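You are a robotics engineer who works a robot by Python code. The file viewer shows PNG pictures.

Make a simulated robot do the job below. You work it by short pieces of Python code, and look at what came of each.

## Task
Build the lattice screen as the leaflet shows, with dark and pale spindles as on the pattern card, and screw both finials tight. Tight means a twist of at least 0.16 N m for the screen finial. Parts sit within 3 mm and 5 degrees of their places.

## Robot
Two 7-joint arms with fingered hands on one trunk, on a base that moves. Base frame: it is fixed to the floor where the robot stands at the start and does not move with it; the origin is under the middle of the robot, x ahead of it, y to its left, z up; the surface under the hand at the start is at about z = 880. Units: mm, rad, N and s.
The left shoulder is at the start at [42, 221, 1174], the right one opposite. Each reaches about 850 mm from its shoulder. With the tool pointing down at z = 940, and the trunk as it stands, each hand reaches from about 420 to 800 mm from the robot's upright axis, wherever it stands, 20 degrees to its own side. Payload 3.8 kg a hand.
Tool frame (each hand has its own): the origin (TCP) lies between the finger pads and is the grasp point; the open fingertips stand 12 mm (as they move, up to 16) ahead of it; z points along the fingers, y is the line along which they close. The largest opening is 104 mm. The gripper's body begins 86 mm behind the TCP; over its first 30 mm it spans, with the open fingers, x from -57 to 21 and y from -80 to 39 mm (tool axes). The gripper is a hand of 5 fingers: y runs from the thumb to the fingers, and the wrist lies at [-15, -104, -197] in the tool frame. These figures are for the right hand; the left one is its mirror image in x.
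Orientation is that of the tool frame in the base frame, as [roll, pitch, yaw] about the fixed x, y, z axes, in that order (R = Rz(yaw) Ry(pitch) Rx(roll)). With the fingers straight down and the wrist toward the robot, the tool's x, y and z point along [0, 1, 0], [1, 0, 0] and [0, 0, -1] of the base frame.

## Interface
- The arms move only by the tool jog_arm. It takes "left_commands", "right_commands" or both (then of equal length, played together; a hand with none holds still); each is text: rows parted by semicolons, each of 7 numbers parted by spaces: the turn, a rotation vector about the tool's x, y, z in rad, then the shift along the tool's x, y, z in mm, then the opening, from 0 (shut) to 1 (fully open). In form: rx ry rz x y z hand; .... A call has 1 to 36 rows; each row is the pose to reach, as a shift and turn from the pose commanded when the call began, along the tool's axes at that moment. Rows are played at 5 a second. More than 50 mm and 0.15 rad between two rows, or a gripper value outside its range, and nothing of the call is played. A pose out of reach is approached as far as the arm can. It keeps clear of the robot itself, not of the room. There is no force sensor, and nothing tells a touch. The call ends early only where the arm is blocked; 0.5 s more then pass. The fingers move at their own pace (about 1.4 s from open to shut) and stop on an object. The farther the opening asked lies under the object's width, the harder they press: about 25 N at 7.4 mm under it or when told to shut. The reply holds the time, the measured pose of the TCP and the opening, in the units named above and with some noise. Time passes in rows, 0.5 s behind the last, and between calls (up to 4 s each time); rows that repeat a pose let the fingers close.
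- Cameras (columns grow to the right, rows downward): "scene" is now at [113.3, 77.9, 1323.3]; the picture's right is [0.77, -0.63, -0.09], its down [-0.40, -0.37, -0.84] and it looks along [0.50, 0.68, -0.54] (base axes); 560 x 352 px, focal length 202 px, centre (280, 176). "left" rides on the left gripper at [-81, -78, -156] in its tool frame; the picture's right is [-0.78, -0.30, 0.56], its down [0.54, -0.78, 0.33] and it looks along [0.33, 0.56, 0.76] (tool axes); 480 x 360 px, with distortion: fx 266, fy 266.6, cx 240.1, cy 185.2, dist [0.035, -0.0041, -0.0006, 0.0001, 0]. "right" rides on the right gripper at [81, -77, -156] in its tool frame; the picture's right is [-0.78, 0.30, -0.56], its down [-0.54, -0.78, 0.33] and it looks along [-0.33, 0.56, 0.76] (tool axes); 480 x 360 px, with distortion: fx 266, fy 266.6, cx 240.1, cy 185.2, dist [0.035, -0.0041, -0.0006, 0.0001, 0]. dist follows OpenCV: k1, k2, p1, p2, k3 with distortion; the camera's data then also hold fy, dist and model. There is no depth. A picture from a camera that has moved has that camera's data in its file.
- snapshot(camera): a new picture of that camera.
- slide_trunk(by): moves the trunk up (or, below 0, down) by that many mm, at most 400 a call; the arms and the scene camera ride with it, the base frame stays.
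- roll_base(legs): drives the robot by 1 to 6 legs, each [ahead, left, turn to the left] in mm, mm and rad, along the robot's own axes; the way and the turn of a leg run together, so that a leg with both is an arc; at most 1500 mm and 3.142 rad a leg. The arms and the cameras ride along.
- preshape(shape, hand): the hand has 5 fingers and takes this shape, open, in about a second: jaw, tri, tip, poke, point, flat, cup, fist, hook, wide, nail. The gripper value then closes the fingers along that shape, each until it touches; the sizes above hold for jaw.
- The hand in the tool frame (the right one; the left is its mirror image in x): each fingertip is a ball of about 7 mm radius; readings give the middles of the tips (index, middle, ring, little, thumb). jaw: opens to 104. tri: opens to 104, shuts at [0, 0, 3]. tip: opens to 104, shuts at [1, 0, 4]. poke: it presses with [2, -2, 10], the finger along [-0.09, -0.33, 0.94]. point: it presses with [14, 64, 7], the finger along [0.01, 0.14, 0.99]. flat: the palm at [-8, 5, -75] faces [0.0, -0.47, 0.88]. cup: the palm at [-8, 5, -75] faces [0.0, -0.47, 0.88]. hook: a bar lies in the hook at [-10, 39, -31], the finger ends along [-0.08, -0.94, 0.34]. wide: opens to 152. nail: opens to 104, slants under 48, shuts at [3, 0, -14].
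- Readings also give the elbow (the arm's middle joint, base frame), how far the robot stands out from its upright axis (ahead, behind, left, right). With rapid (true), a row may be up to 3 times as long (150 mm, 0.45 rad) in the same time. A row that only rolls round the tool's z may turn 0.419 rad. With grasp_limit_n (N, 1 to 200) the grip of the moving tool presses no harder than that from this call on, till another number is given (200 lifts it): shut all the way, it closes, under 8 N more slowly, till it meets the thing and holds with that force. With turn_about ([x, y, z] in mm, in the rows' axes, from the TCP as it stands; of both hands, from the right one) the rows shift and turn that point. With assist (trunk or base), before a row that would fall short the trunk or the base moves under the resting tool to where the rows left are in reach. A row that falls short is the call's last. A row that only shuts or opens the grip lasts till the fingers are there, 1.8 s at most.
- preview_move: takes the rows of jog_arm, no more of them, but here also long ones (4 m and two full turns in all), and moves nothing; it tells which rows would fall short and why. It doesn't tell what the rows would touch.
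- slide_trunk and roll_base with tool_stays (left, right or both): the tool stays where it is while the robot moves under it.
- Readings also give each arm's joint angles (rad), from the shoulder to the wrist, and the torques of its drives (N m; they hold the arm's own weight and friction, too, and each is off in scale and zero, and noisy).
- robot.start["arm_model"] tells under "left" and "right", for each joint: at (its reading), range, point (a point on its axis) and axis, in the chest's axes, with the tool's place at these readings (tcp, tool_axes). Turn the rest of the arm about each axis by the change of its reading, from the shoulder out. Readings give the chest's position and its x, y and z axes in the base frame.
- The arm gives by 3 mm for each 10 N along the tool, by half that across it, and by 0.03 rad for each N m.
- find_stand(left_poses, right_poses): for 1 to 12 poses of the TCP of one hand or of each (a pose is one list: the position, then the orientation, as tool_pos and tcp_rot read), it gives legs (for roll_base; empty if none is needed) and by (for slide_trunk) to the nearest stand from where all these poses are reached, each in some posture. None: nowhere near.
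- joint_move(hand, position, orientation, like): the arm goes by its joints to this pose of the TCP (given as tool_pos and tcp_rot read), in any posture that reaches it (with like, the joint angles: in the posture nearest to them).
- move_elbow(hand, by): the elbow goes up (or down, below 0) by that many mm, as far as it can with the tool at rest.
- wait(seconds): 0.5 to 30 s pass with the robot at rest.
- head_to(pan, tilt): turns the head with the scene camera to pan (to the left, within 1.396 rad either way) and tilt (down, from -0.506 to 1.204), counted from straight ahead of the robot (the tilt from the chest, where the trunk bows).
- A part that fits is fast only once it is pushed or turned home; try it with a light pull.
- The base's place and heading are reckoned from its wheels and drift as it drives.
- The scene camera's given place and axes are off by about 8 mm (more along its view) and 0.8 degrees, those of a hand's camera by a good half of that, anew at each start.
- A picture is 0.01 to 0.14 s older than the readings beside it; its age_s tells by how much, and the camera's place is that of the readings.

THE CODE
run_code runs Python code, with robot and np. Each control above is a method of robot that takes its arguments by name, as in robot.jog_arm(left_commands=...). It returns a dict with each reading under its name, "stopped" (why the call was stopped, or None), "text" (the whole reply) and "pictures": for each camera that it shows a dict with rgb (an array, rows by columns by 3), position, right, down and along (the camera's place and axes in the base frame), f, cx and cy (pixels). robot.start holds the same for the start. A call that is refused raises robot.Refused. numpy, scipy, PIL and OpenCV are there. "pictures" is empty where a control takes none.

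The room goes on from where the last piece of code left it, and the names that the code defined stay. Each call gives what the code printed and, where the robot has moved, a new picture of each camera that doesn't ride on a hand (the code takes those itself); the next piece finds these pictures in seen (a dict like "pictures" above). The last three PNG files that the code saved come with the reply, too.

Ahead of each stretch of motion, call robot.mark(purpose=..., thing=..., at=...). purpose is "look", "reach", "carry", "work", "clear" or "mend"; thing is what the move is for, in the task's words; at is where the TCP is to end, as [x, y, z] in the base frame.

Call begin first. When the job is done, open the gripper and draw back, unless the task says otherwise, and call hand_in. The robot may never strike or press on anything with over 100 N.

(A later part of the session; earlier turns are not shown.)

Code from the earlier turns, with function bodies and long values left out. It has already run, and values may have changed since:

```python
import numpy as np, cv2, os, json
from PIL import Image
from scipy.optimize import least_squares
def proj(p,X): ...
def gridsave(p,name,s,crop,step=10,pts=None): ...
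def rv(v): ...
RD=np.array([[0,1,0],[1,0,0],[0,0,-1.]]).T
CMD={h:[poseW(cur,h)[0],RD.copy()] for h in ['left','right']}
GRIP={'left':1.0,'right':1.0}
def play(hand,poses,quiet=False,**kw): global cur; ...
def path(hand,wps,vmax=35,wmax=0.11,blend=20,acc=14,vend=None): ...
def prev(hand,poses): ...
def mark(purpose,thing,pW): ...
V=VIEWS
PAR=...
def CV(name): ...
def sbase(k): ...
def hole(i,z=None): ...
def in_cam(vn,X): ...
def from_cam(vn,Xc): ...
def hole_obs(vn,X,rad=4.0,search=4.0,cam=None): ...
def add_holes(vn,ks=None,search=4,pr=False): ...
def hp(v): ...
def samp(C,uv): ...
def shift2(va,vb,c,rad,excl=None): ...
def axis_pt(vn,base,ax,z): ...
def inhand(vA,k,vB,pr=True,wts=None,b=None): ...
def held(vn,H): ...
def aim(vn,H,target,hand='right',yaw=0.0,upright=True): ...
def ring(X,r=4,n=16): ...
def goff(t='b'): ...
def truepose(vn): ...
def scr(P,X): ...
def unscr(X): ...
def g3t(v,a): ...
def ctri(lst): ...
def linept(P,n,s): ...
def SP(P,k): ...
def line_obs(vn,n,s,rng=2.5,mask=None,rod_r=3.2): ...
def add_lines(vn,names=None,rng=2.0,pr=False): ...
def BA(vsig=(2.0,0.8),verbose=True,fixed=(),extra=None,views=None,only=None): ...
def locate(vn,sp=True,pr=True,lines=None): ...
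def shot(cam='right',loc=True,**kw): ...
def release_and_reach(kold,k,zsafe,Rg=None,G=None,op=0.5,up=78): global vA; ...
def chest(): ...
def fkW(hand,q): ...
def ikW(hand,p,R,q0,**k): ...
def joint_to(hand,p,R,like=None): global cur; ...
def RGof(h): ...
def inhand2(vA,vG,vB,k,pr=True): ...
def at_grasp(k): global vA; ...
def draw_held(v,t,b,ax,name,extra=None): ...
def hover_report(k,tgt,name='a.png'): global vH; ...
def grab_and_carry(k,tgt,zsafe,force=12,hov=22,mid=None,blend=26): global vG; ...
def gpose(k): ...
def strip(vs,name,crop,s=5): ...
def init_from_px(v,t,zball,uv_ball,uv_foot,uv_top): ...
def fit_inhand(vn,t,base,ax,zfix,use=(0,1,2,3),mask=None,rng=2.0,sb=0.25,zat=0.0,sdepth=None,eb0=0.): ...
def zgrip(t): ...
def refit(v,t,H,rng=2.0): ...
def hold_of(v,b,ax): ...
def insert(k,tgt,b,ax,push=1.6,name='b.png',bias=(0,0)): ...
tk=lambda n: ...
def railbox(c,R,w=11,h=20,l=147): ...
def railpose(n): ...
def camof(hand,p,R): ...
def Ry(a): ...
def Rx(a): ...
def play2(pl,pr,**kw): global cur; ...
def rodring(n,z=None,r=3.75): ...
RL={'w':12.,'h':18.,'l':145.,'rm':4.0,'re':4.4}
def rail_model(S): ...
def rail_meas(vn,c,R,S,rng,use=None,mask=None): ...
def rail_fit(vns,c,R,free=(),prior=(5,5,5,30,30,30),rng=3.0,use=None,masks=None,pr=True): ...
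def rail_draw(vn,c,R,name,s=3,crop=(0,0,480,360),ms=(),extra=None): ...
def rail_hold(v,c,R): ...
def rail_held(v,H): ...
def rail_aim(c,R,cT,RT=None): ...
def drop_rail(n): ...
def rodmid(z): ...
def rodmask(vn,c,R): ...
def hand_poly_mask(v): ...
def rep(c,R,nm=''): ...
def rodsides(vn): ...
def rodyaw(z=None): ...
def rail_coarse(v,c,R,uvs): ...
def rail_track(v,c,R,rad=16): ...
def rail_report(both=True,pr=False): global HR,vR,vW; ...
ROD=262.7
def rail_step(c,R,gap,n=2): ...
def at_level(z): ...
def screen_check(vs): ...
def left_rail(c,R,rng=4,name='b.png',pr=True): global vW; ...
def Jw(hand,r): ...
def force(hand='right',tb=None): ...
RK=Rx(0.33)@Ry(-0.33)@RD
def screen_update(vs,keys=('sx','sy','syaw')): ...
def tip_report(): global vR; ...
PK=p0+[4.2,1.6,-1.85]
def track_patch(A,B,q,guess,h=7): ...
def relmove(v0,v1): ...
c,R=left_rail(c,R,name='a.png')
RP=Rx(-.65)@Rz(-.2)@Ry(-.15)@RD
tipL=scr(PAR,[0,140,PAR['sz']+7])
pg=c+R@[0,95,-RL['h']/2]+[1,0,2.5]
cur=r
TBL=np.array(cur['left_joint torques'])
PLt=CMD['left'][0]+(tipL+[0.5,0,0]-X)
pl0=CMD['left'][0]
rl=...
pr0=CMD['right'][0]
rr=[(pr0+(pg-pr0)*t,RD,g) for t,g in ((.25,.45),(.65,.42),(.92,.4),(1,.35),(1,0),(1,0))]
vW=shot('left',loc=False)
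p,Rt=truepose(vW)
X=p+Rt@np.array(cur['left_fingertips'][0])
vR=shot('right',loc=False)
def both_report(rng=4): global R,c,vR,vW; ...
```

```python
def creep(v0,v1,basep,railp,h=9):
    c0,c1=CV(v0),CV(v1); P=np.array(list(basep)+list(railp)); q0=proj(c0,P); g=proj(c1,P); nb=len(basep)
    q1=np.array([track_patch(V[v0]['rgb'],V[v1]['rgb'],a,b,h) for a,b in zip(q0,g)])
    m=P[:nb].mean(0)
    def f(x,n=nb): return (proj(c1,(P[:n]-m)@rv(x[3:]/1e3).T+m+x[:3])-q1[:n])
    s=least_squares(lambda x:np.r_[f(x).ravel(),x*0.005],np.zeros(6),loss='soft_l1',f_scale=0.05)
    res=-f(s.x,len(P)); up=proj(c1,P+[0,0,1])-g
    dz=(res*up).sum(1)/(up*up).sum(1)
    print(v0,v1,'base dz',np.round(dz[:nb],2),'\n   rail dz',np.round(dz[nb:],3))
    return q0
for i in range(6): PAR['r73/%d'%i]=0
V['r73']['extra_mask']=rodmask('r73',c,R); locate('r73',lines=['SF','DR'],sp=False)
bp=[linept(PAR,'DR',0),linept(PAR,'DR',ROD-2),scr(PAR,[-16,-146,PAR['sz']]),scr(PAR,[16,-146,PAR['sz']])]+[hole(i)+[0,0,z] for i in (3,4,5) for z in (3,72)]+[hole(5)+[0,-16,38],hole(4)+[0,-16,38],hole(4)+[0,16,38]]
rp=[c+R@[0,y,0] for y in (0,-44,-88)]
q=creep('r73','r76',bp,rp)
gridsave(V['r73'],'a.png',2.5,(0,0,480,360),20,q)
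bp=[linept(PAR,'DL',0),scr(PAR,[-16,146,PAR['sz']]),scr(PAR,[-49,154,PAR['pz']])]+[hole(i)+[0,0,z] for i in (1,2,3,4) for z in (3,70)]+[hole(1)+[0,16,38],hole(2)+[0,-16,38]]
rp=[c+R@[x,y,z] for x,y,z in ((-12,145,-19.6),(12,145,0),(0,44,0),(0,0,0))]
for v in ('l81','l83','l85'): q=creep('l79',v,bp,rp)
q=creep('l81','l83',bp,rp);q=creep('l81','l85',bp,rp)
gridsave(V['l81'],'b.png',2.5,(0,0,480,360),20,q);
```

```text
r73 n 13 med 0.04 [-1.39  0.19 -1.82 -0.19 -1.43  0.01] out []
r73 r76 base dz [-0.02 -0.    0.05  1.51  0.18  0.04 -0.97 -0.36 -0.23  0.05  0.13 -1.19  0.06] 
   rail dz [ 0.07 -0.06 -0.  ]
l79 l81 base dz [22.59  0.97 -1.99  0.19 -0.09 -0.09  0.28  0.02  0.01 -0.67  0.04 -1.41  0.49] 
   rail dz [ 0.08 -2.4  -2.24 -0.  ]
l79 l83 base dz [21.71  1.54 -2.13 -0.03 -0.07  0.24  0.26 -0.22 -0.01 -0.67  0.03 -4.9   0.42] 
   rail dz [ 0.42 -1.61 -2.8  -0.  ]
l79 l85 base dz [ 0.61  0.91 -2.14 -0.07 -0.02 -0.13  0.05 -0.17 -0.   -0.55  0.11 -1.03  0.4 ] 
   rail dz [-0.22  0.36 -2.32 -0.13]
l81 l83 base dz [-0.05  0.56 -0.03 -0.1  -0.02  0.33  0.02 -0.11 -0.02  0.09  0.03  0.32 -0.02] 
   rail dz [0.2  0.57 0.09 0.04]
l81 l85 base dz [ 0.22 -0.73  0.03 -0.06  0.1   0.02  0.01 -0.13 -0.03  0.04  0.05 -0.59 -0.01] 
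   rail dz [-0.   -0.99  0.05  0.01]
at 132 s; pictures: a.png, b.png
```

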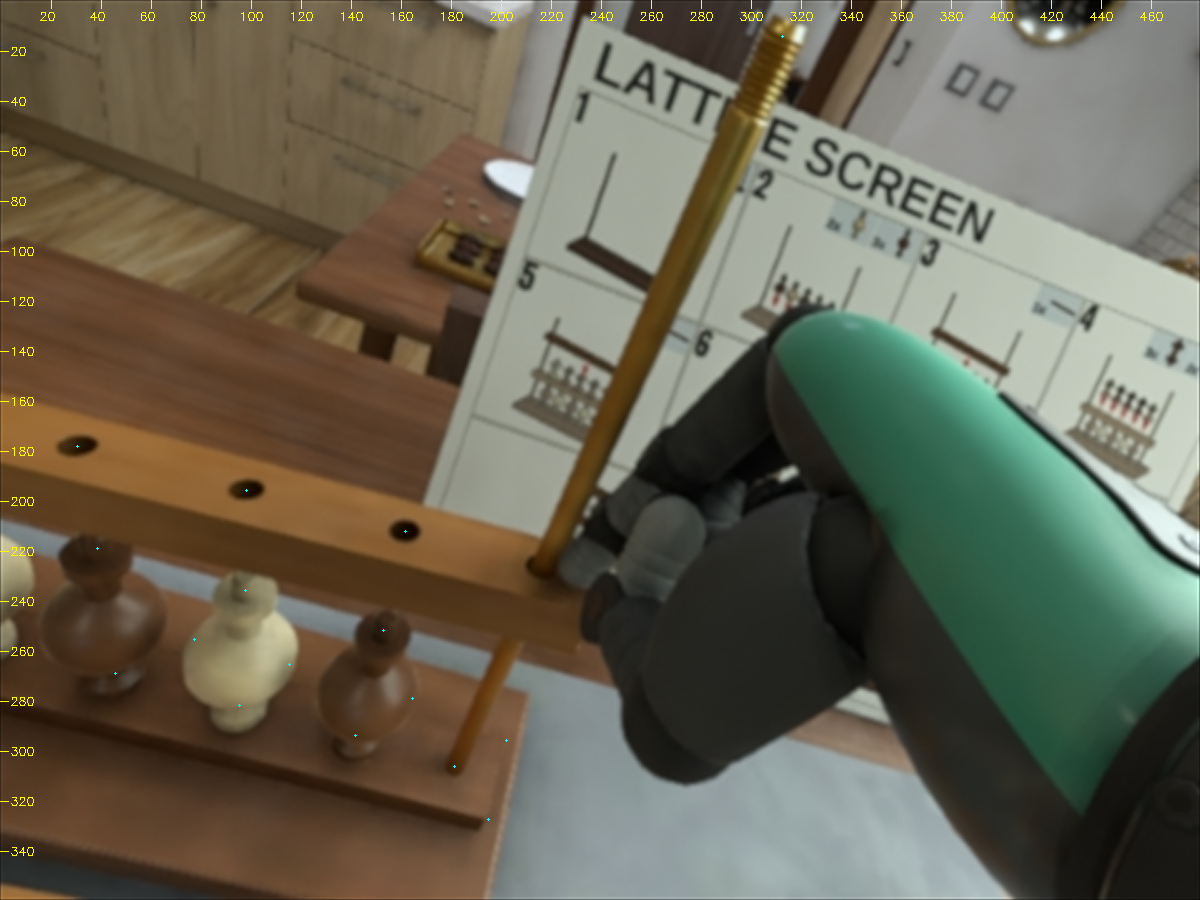

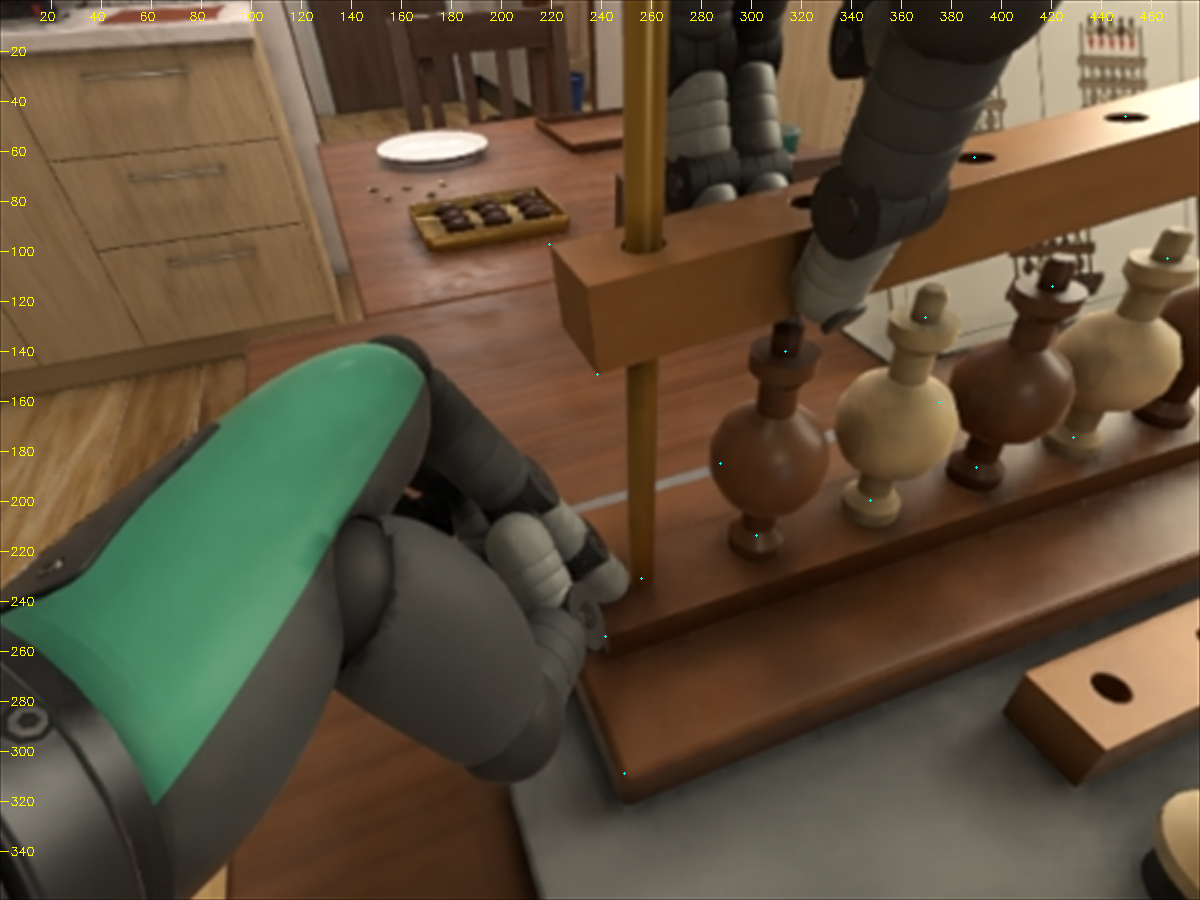

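```python
Pc=c+R@[0,95,-RL['h']/2]+[1,0,0]
def rockpose(a,dz=0): 
    Q=Ry(a); return (Pc+Q@np.array([0,0,2.5])+[0,0,dz],Q@RD)
rows=[(pg+[0,0,23],Ry(-.03)@RD,0.25),(pg+[0,0,23],Ry(-.06)@RD,0.42),(pg+[0,0,20],Ry(-.09)@RD,0.42),(pg+[0,0,12],Ry(-.1)@RD,0.42),(pg+[0,0,4],Ry(-.1)@RD,0.42),(*rockpose(-.1),0.36),(*rockpose(-.1),0),(*rockpose(-.1),0),(*rockpose(-.1),0)]
rk=[(*rockpose(a),0) for a in (-.18,-.26,-.32)]
print(prev('right',rows+rk+[(*rockpose(a),0) for a in (-.2,-.1,0,.1)]))
mark('mend','wedged rail',pg)
play2([(PLt+[0,0,z],RP,1.) for z in (-19,-16,-14)],rows)
both_report(); vA=vW
play('right',rk)
both_report(); vB=vW
print(cur['right_fingertips'])
def fitL(v):
    (c2,R2,S),ms=rail_fit([v],c,R,rng=3,prior=(1,1,10,80,20,5),pr=False); rep(c2,R2,v); return c2,R2
fitL(vA);fitL(vB);fitL('l85');
```

```text
every row is in reach
right fingertips at the last pose, as now bent (base frame): [[450.0, 705.0, 1012.0], [453.0, 688.0, 1012.0], [453.0, 671.0, 1073.0], [455.0, 661.0, 1079.0], [446.0, 695.0, 1014.0]]
t 135.6 left at [622.09 146.   926.8 ] err [-0.76 -0.55 17.27] rot [-14.09 -21.77   0.85] w 0.0
t 135.6 right at [ 625.43   94.53 1014.8 ] err [ 0.36 -1.58 -0.74] rot [4.   0.41 2.2 ] w 16.7
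FL [ 11.56  -0.8  -26.  ] FR [-0.55  2.4   0.23]
l87 n 17 med 0.08 [-0.48 -0.03  0.46  0.63 -0.41 -1.  ] out []
t 136.7 right at [ 623.48   94.96 1015.  ] err [-1.06 -1.14 -0.42] rot err mrad [ 3.   10.41 -0.78] w 15.8
FL [ 13.92  -1.52 -27.02] FR [ 5.28  3.52 -1.86]
l89 n 15 med 0.06 [ 0.37 -0.19  0.96  0.53 -0.65 -1.01] out []
[[10.2, 16.2, 5.3], [-10.5, 15.6, 4.5], [-25.4, -3.7, -65.0], [-37.3, -5.7, -70.4], [0.9, -16.7, 2.4]]
l87 left hole-rod [-0.42 -1.19  0.  ] right [-0.44 -0.74  0.  ] tilt mrad [-3.37 69.37] bottom over base 93.8
l89 left hole-rod [-0.43 -1.31  0.  ] right [-0.51 -0.87  0.  ] tilt mrad [-4.26 69.16] bottom over base 93.8
l85 left hole-rod [-0.33 -1.34  0.  ] right [-0.58 -0.87  0.  ] tilt mrad [-1.45 70.42] bottom over base 93.7
at 137 s; pictures: scene, a.png, b.png
```

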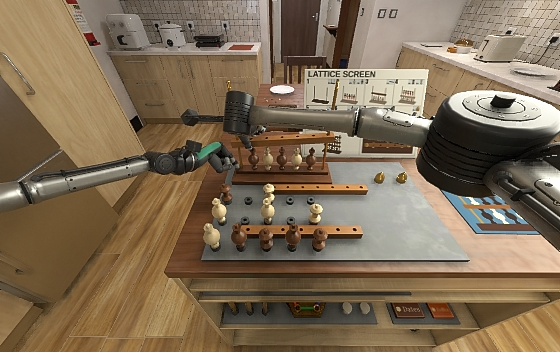

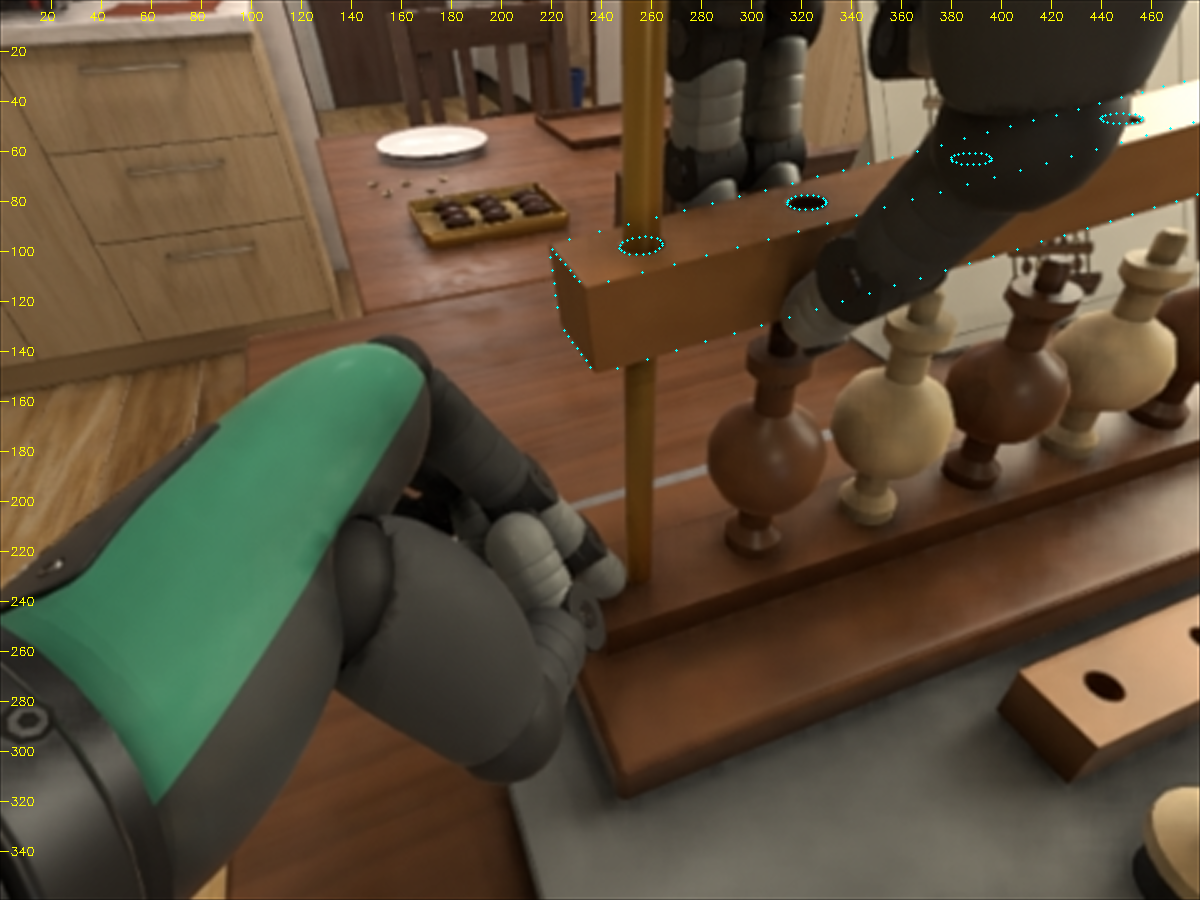

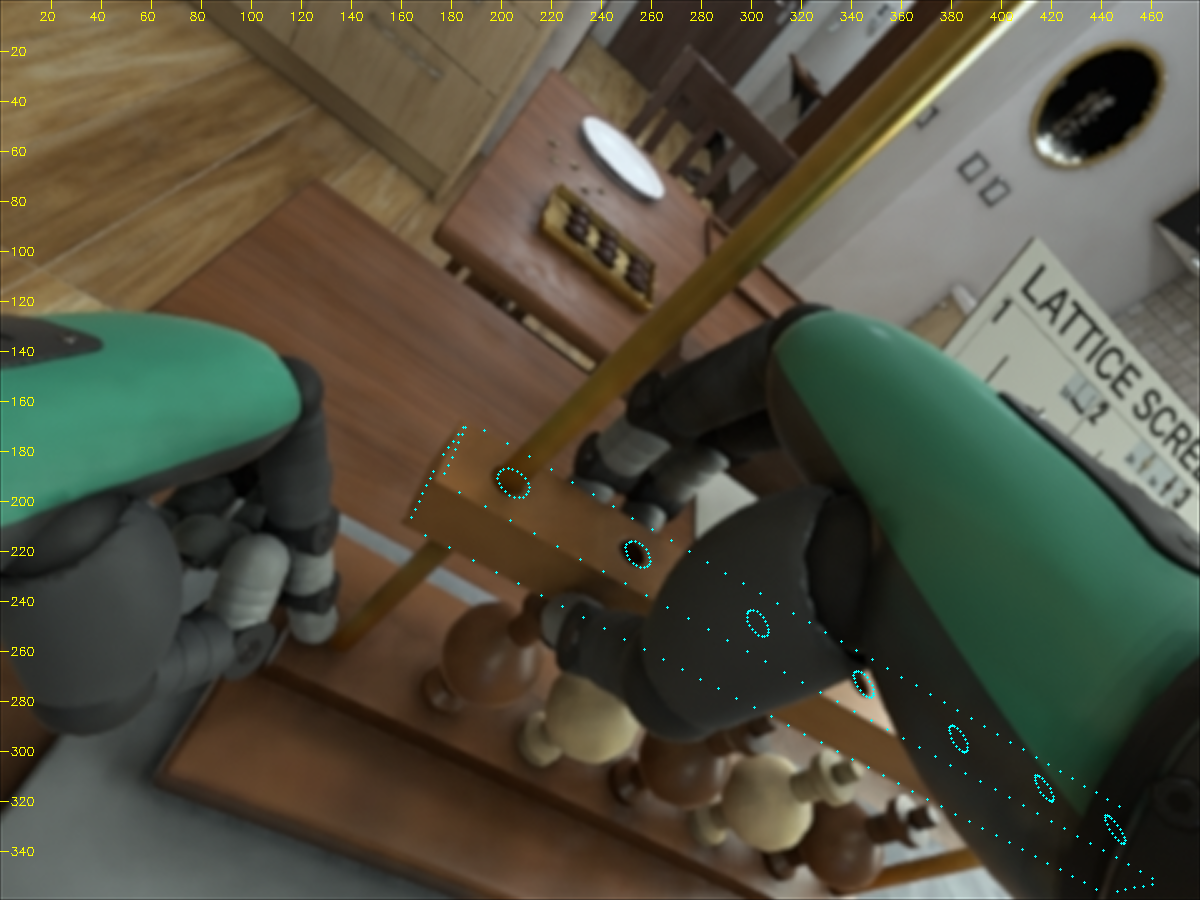

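```python
play('right',[(*rockpose(a),0) for a in (-.22,-.1,0.02,.1,.13)])
both_report(); vC=vW
print(cur['right_fingertips'])
fitL(vC);
```

```text
t 138.2 right at [ 627.34   95.03 1014.3 ] err [ 1.69 -1.07 -1.23] rot err mrad [ 5.99 -7.42 -3.82] w 15.5
FL [ 15.6   -1.88 -28.67] FR [-8.77 -1.21  2.85]
l91 n 17 med 0.05 [ 0.83 -0.19  0.02 -0.57  0.94 -0.24] out []
[[7.3, 13.1, 3.2], [-6.5, 13.3, 3.0], [-25.4, -3.7, -65.0], [-37.3, -5.7, -70.4], [-0.5, -20.0, 2.8]]
l91 left hole-rod [-0.15 -1.29  0.  ] right [-0.68 -0.83  0.  ] tilt mrad [ 2.6  70.04] bottom over base 93.7
at 138 s; pictures: scene, a.png, b.png
```

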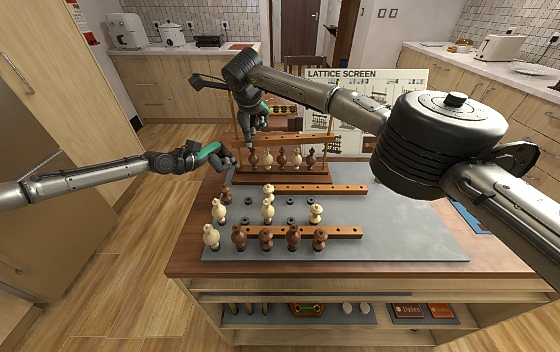

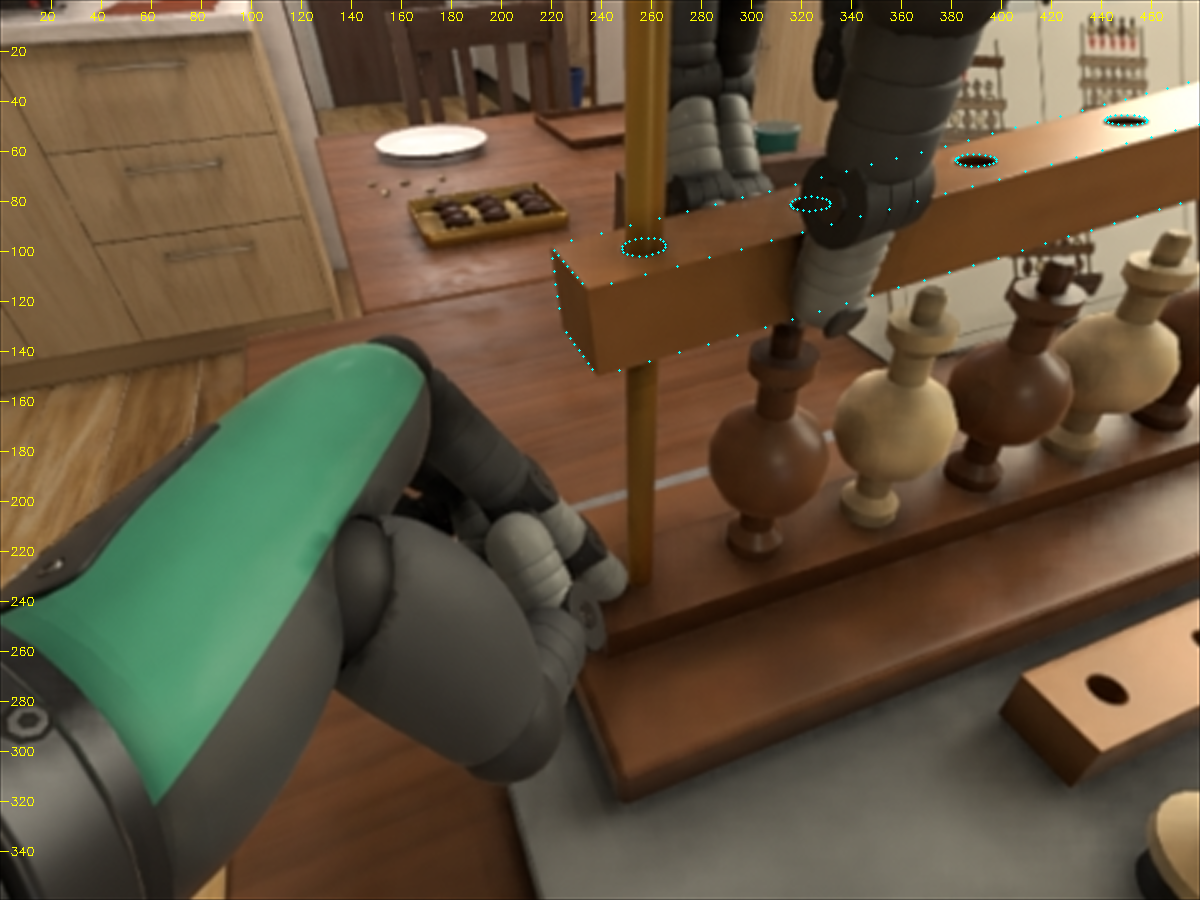

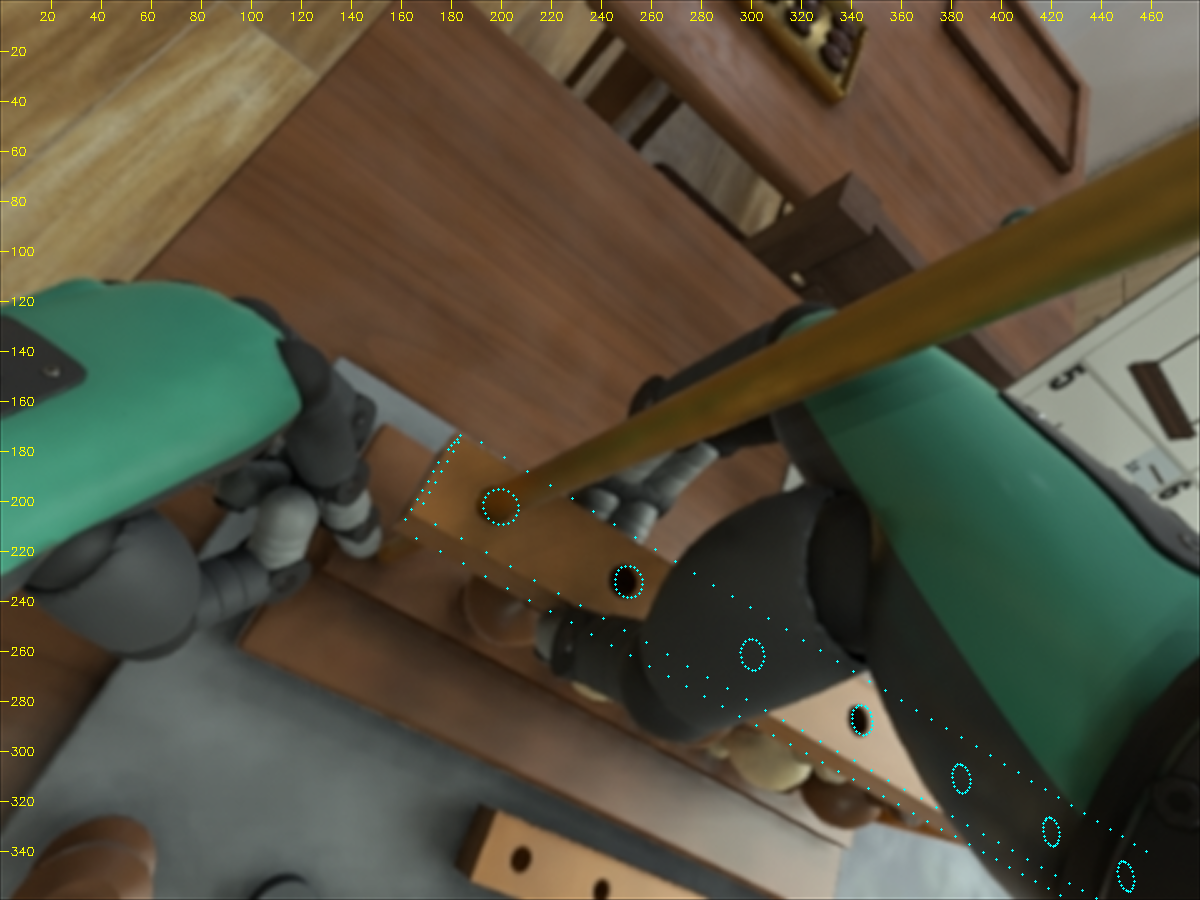

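```python
def warp_to(v,vref,x=None):
    # warp view v into vref through the screen's centre plane
    ys=np.array([150,150,20,20.]); zs=np.array([0,120,0,120.])
    P=np.array([scr(PAR,[0,y,PAR['sz']+z]) for y,z in zip(ys,zs)])
    H=cv2.getPerspectiveTransform(proj(CV(v),P).astype(np.float32),proj(CV(vref),P).astype(np.float32))
    S=np.array([[8,0,-210*8+3.5],[0,8,-70*8+3.5],[0,0,1.]])
    return cv2.warpPerspective(V[v]['rgb'],S@H,(8*110,8*90),flags=cv2.INTER_CUBIC)
a,b=warp_to('l89','l89'),warp_to('l91','l89'); d=np.clip(128+5*(a.astype(int)-b),0,255).astype(np.uint8)
a2=warp_to('l85','l89'); d2=np.clip(128+5*(a2.astype(int)-b),0,255).astype(np.uint8)
Image.fromarray(np.concatenate([np.concatenate([a,b],1),np.concatenate([d,d2],1)],0)).save('a.png')
```

```text
at 138 s; pictures: a.png
```

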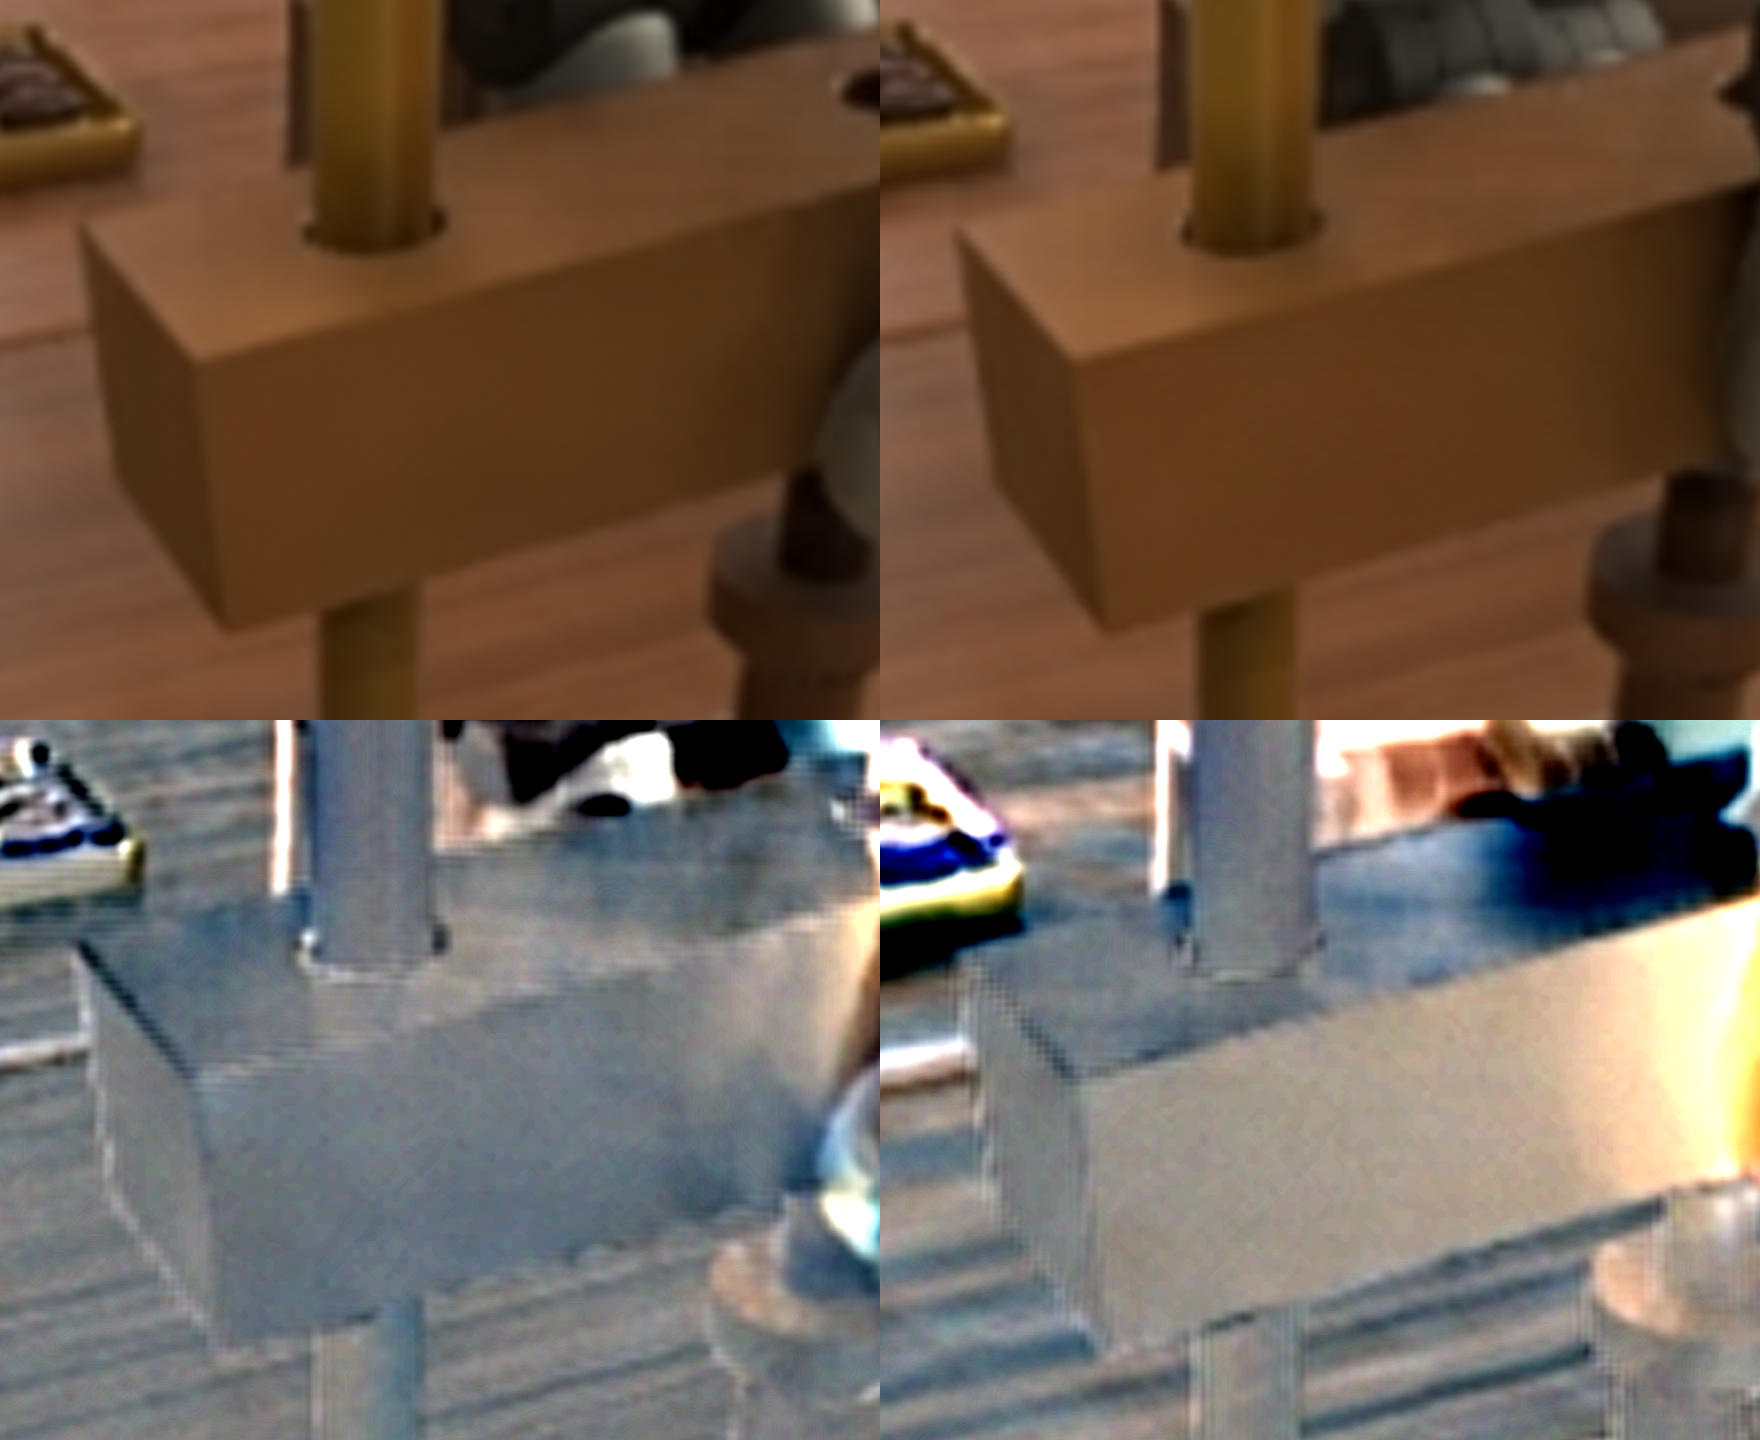

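```python
def zoom(v,X,half=16,s=14):
    q=proj(CV(v),np.array([X]))[0]; M=np.array([[s,0,-(q[0]-half)*s],[0,s,-(q[1]-half)*s]],float)
    o=cv2.warpAffine(V[v]['rgb'],M,(2*half*s,2*half*s),flags=cv2.INTER_CUBIC)
    o=np.clip((o.astype(float)/255)**0.7*290,0,255).astype(np.uint8)
    cv2.putText(o,v,(5,25),0,0.9,(255,255,255),2); return o
XL=linept(PAR,'DL',104.5); XR=linept(PAR,'DR',123)
row1=[zoom(v,XL) for v in ('l79','l83','l89','l91')]
row2=[zoom(v,XL) for v in ('r80','r84','r90','r92')]
row3=[zoom(v,XR) for v in ('r64','r66','r73','l77')]
Image.fromarray(np.concatenate([np.concatenate(r,1) for r in (row1,row2,row3)],0)).save('a.png')
for v in ('l79','r80','r84','r90','r92','r64','r66','r73'): print(v,V[v]['position'])
```

```text
l79 [ 513.33  189.39 1088.8 ]
r80 [ 547.68  175.91 1199.2 ]
r84 [ 547.63  176.86 1173.3 ]
r90 [ 501.5  176.7 1138.4]
r92 [ 570.04  175.72 1178.1 ]
r64 [ 405.4  -113.15 1208.9 ]
r66 [ 494.41 -102.49 1193.8 ]
r73 [ 489.27 -102.31 1187.1 ]
at 138 s; pictures: a.png
```

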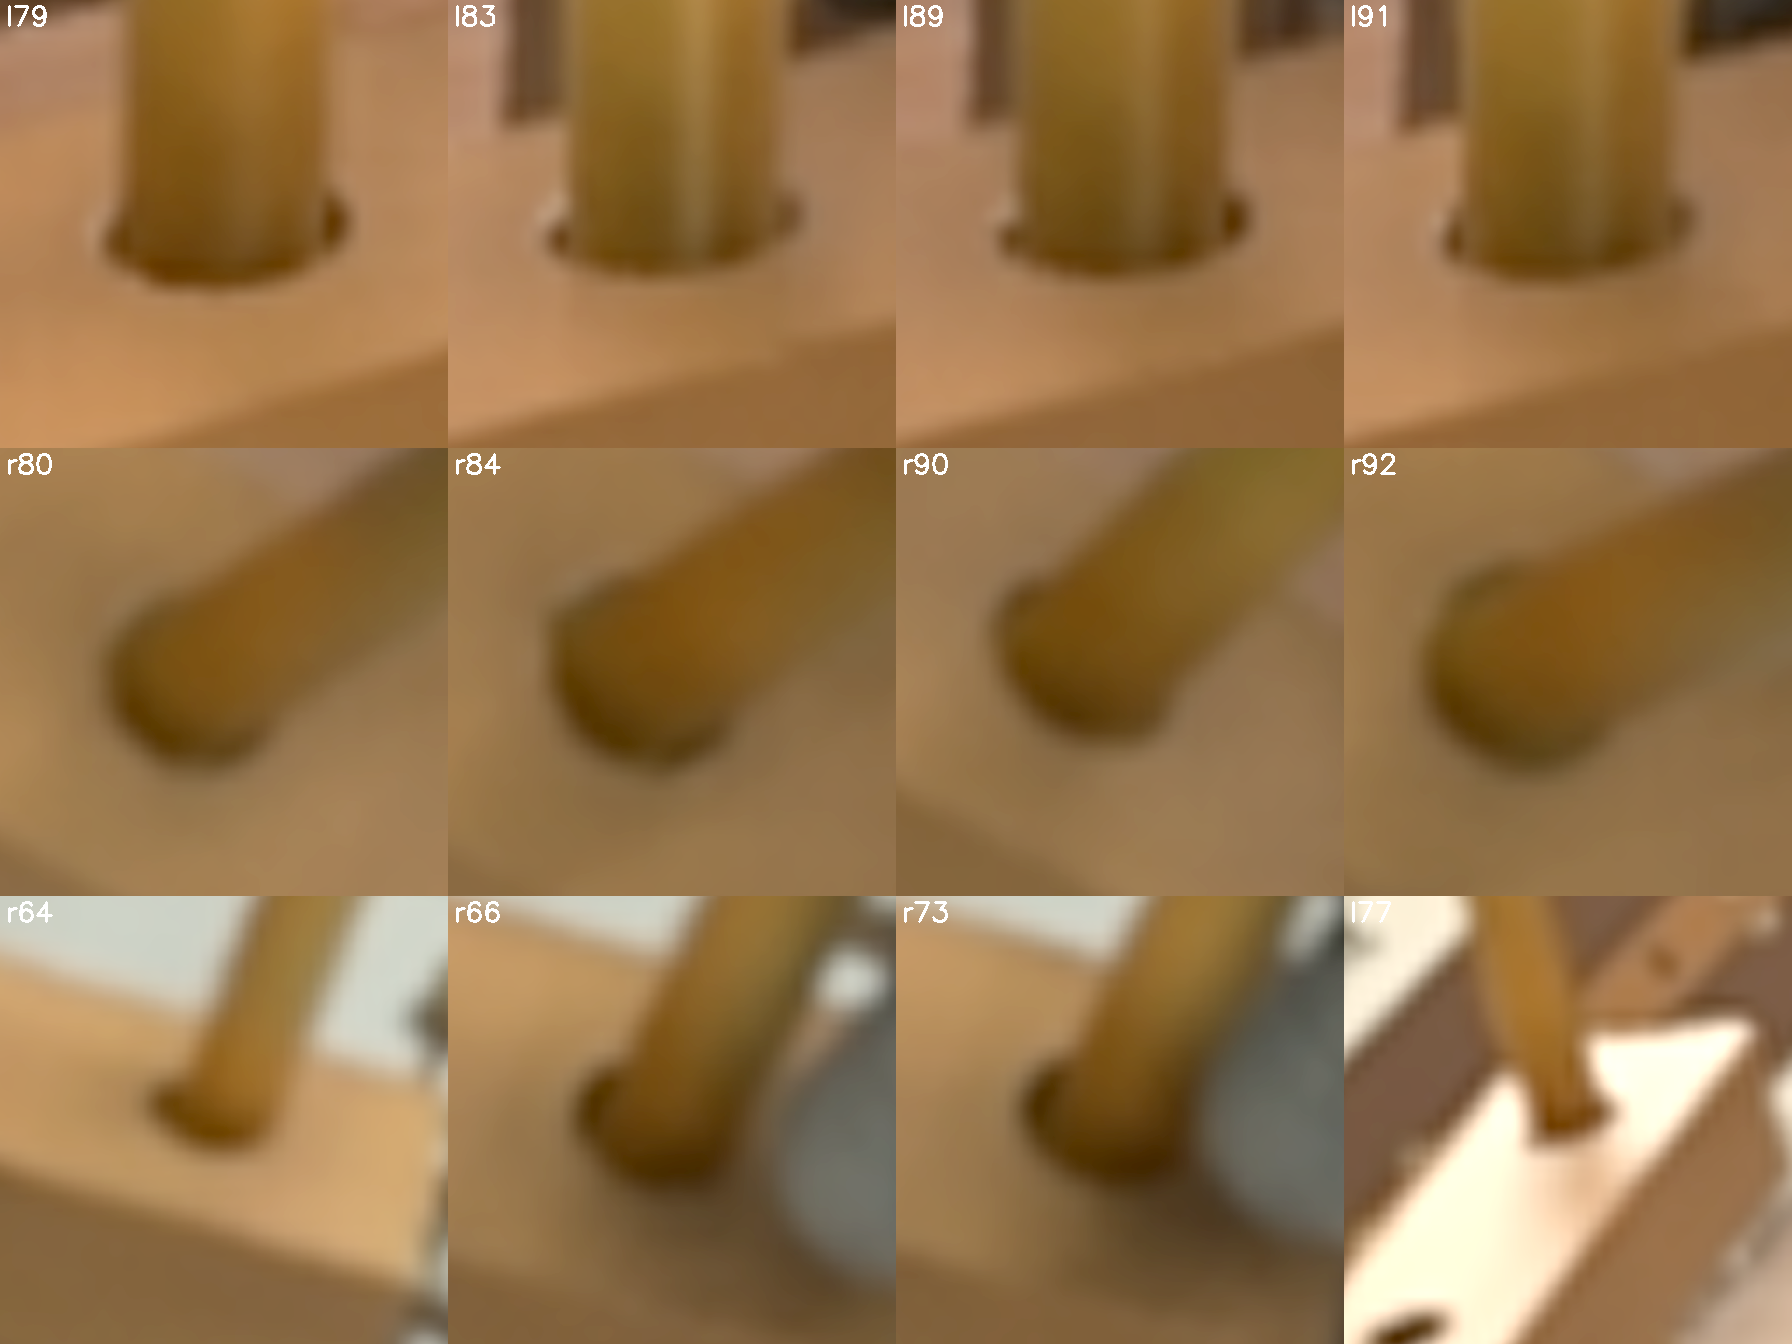

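```python
p1=np.array([540,-140,1072.])
mark('mend','wedged rail',p1)
rr0=[(*rockpose(.06),0.3),(*rockpose(.0),0.42)]
CM=CMD['right'];G0=GRIP['right']; CMD['right']=list(rockpose(0)); GRIP['right']=0.42
rr=rr0+path('right',[(pg+[0,0,38],RD,0.45),((560,70,1068),RD,0.45),((540,-40,1072),Rx(.15)@Ry(-.15)@RD,0.45),(p1,RK,0.45)],vmax=38,blend=25)
CMD['right']=CM; GRIP['right']=G0
tipS=c+R@[0,139.5,0]+[0,0,7]
offL=PLt-tipL   # command minus tip, as measured at the strip
PS=tipS+offL+[0,1,6]
rl0=[(PLt+[0,0,z],RP,1.) for z in (-10,-4,2)]
CM=CMD['left']; CMD['left']=[PLt+[0,0,2],RP]
rl=rl0+path('left',[(PLt+[0,12,16],RP),(PLt+[0,34,60],RP),(PS+[0,26,8],RP),(PS,RP)],vmax=25,blend=15)
CMD['left']=CM
play2(rl,rr)
r=robot.preshape(shape='poke',hand='right'); cur=r; GRIP['right']=1.0
TBL=np.array(cur['left_joint torques'])
vW=shot('left',loc=False); V[vW]['extra_mask']=rodmask(vW,c,R); locate(vW,lines=['SF','DL','ML','MB'],sp=False)
p,Rt=truepose(vW); X=p+Rt@np.array(cur['left_fingertips'][0]); print('left tip',X,'want',tipS)
fitL(vW); rail_draw(vW,c,R,'a.png',2.5,extra=np.array([X]));
print(cur['right_joint angles'],cur['right_fingertips'])
```

```text
t 142.0 left at [ 622.55  146.91 1034.1 ] err [ 0.31 -0.39  0.82] rot [0.96 0.01 2.36] w 0.0
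t 142.0 right at [ 539.08 -141.57 1072.3 ] err [-0.92 -1.57  0.3 ] rot [-1.    3.22  3.31] w 46.1
l93 n 15 med 0.09 [ 2.56  0.43  0.73 -0.62  0.36 -1.13] out []
left tip [ 624.71  143.03 1032.75] want [ 624.53  141.19 1026.66]
l93 left hole-rod [ 0.   -1.55  0.  ] right [-0.63 -1.09  0.  ] tilt mrad [ 3.42 69.55] bottom over base 93.8
[1.653, 1.133, -1.468, 2.175, -2.351, 1.011, -1.705] [[1.4, 6.3, 5.3], [-9.2, -2.4, -41.9], [-24.8, -7.4, -53.1], [-38.9, -9.2, -57.0], [10.0, 0.6, -38.8]]
at 144 s; pictures: scene, a.png
```

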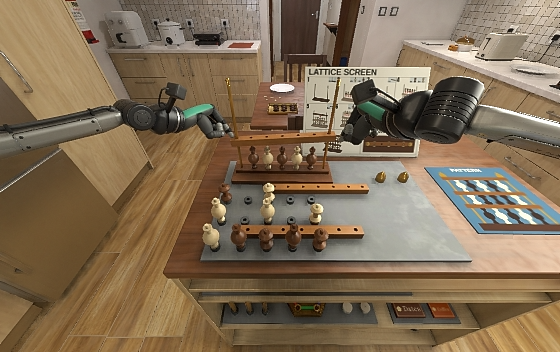

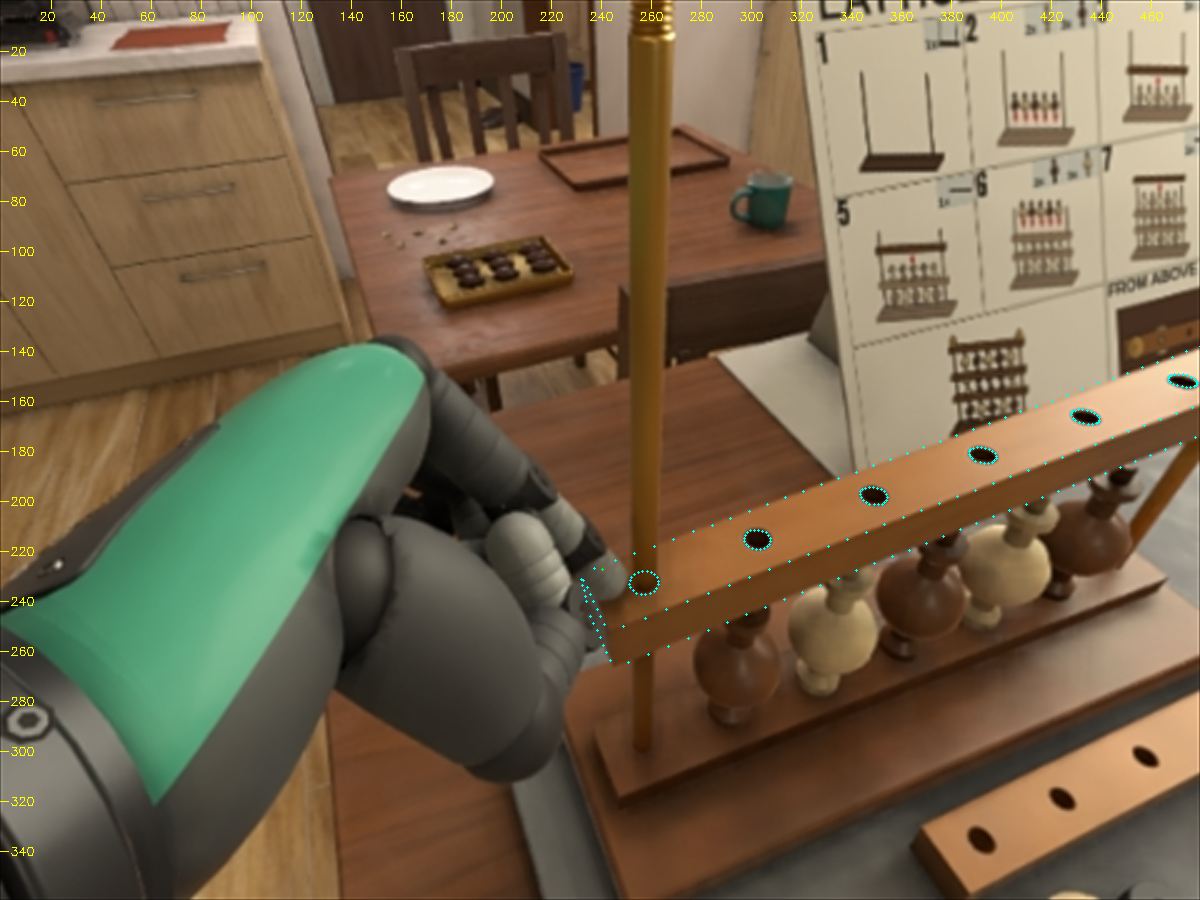

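```python
PF_=PK+[-6.5,0,0]
mark('mend','wedged rail',PF_)
rr=path('right',[(PF_+[-25,-3,18],RK,1.),(PF_+[0,0,5],RK,1.)],vmax=25,blend=15)
play2([(PS+[0,-1.5,0],RP,1.)],rr)
TBASE=np.array(cur['right_joint torques'])
X=tip_report(); print(X, cur['right_fingertips'][0])
rail_draw(vR,c,R,'a.png',4,(100,120,340,340),extra=np.array([X]));
```

```text
t 145.1 left at [ 623.1   145.92 1034.  ] err [0.86 0.12 0.72] rot [0.96 0.01 2.36] w 0.0
t 145.1 right at [ 616.15 -137.25 1055.8 ] err [0.9  0.22 0.59] rot [-2.01  5.11  4.95] w 0.0
tip on rail [  -6.33 -140.43   12.1 ] hand err [-0.31 -1.93 -1.74]
[ 616.77 -137.12 1051.77] [1.6, 1.0, 2.8]
at 145 s; pictures: scene, a.png
```

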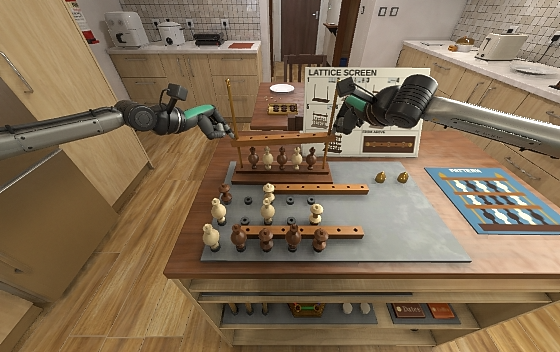

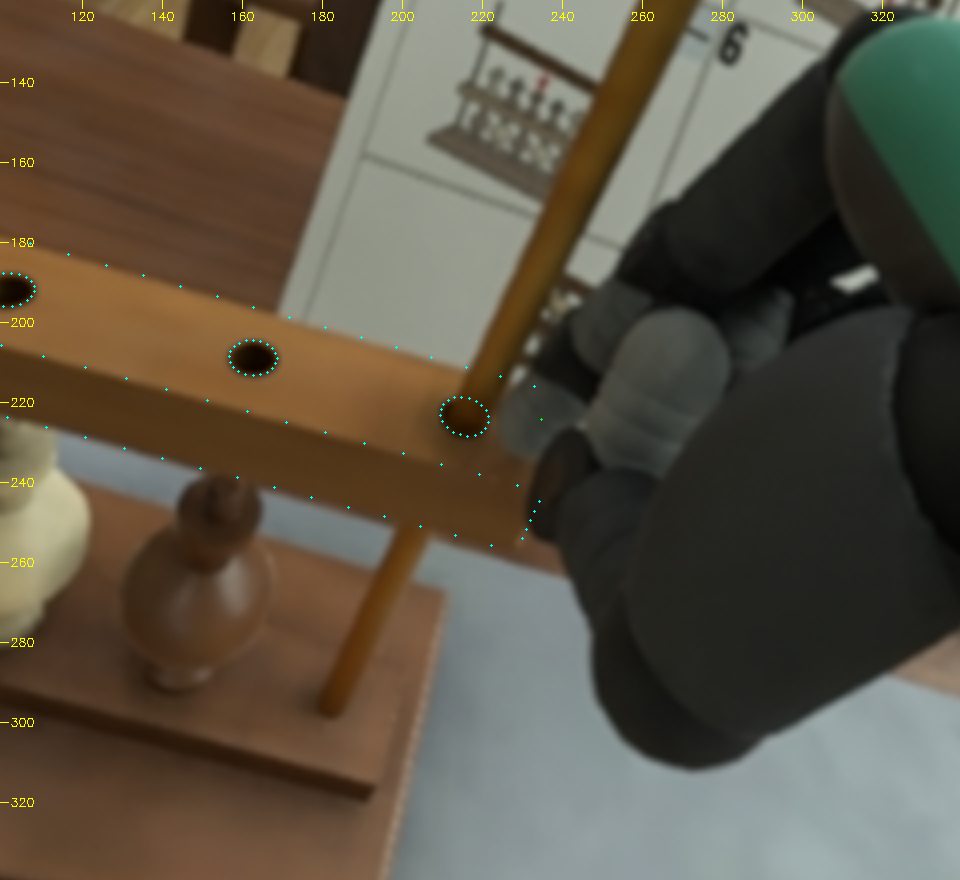

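```python
PFe=CMD['right'][0]+[-3.2,2.6,-4]
mark('mend','wedged rail',PFe)
vL0=shot('left',loc=False); V[vL0]['extra_mask']=rodmask(vL0,c,R); locate(vL0,lines=['SF','DL','ML','MB'],sp=False,pr=False); vR0=vR
play('right',[(PFe+[0,0,z],RK,1.) for z in (2,-3,-11,-19,-26,-31,-33.5)])
def press_report():
    global vW
    print('F',force(),'FL',force('left',TBL)); X=tip_report()
    vW=shot('left',loc=False); V[vW]['extra_mask']=rodmask(vW,c,R); locate(vW,lines=['SF','DL','ML','MB'],sp=False,pr=False)
    fitL(vW); fitL(vR)
    a=rail_draw(vR,c,R,None,4,(100,120,340,340),extra=np.array([X])); b=rail_draw(vW,c,R,None,4,(220,130,480,350))
    Image.fromarray(np.concatenate([b,a],1)).save('a.png')
fitL(vL0); fitL(vR0); press_report()
```

```text
t 146.9 right at [ 609.6  -136.16 1050.3 ] err [-2.45 -1.29 32.59] rot err mrad [  9.53 -50.52   3.6 ] w 0.0
l95 left hole-rod [-0.1  -1.48  0.  ] right [-0.71 -1.02  0.  ] tilt mrad [ 2.48 70.24] bottom over base 93.7
r94 left hole-rod [-0.72 -1.11  0.  ] right [-0.37 -0.68  0.  ] tilt mrad [ 7.22 68.69] bottom over base 93.7
F [  1.9    3.99 -48.17] FL [-0.89  0.47  0.93]
tip on rail [ -11.65 -137.34   10.08] hand err [-3.46 -2.26 32.27]
l97 left hole-rod [ 0.09 -1.67  0.  ] right [-0.5  -1.22  0.  ] tilt mrad [-1.48 68.82] bottom over base 93.3
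r96 left hole-rod [-0.81 -0.96  0.  ] right [-0.74 -0.52  0.  ] tilt mrad [ 1.1  68.45] bottom over base 94.7
at 147 s; pictures: scene, a.png
```

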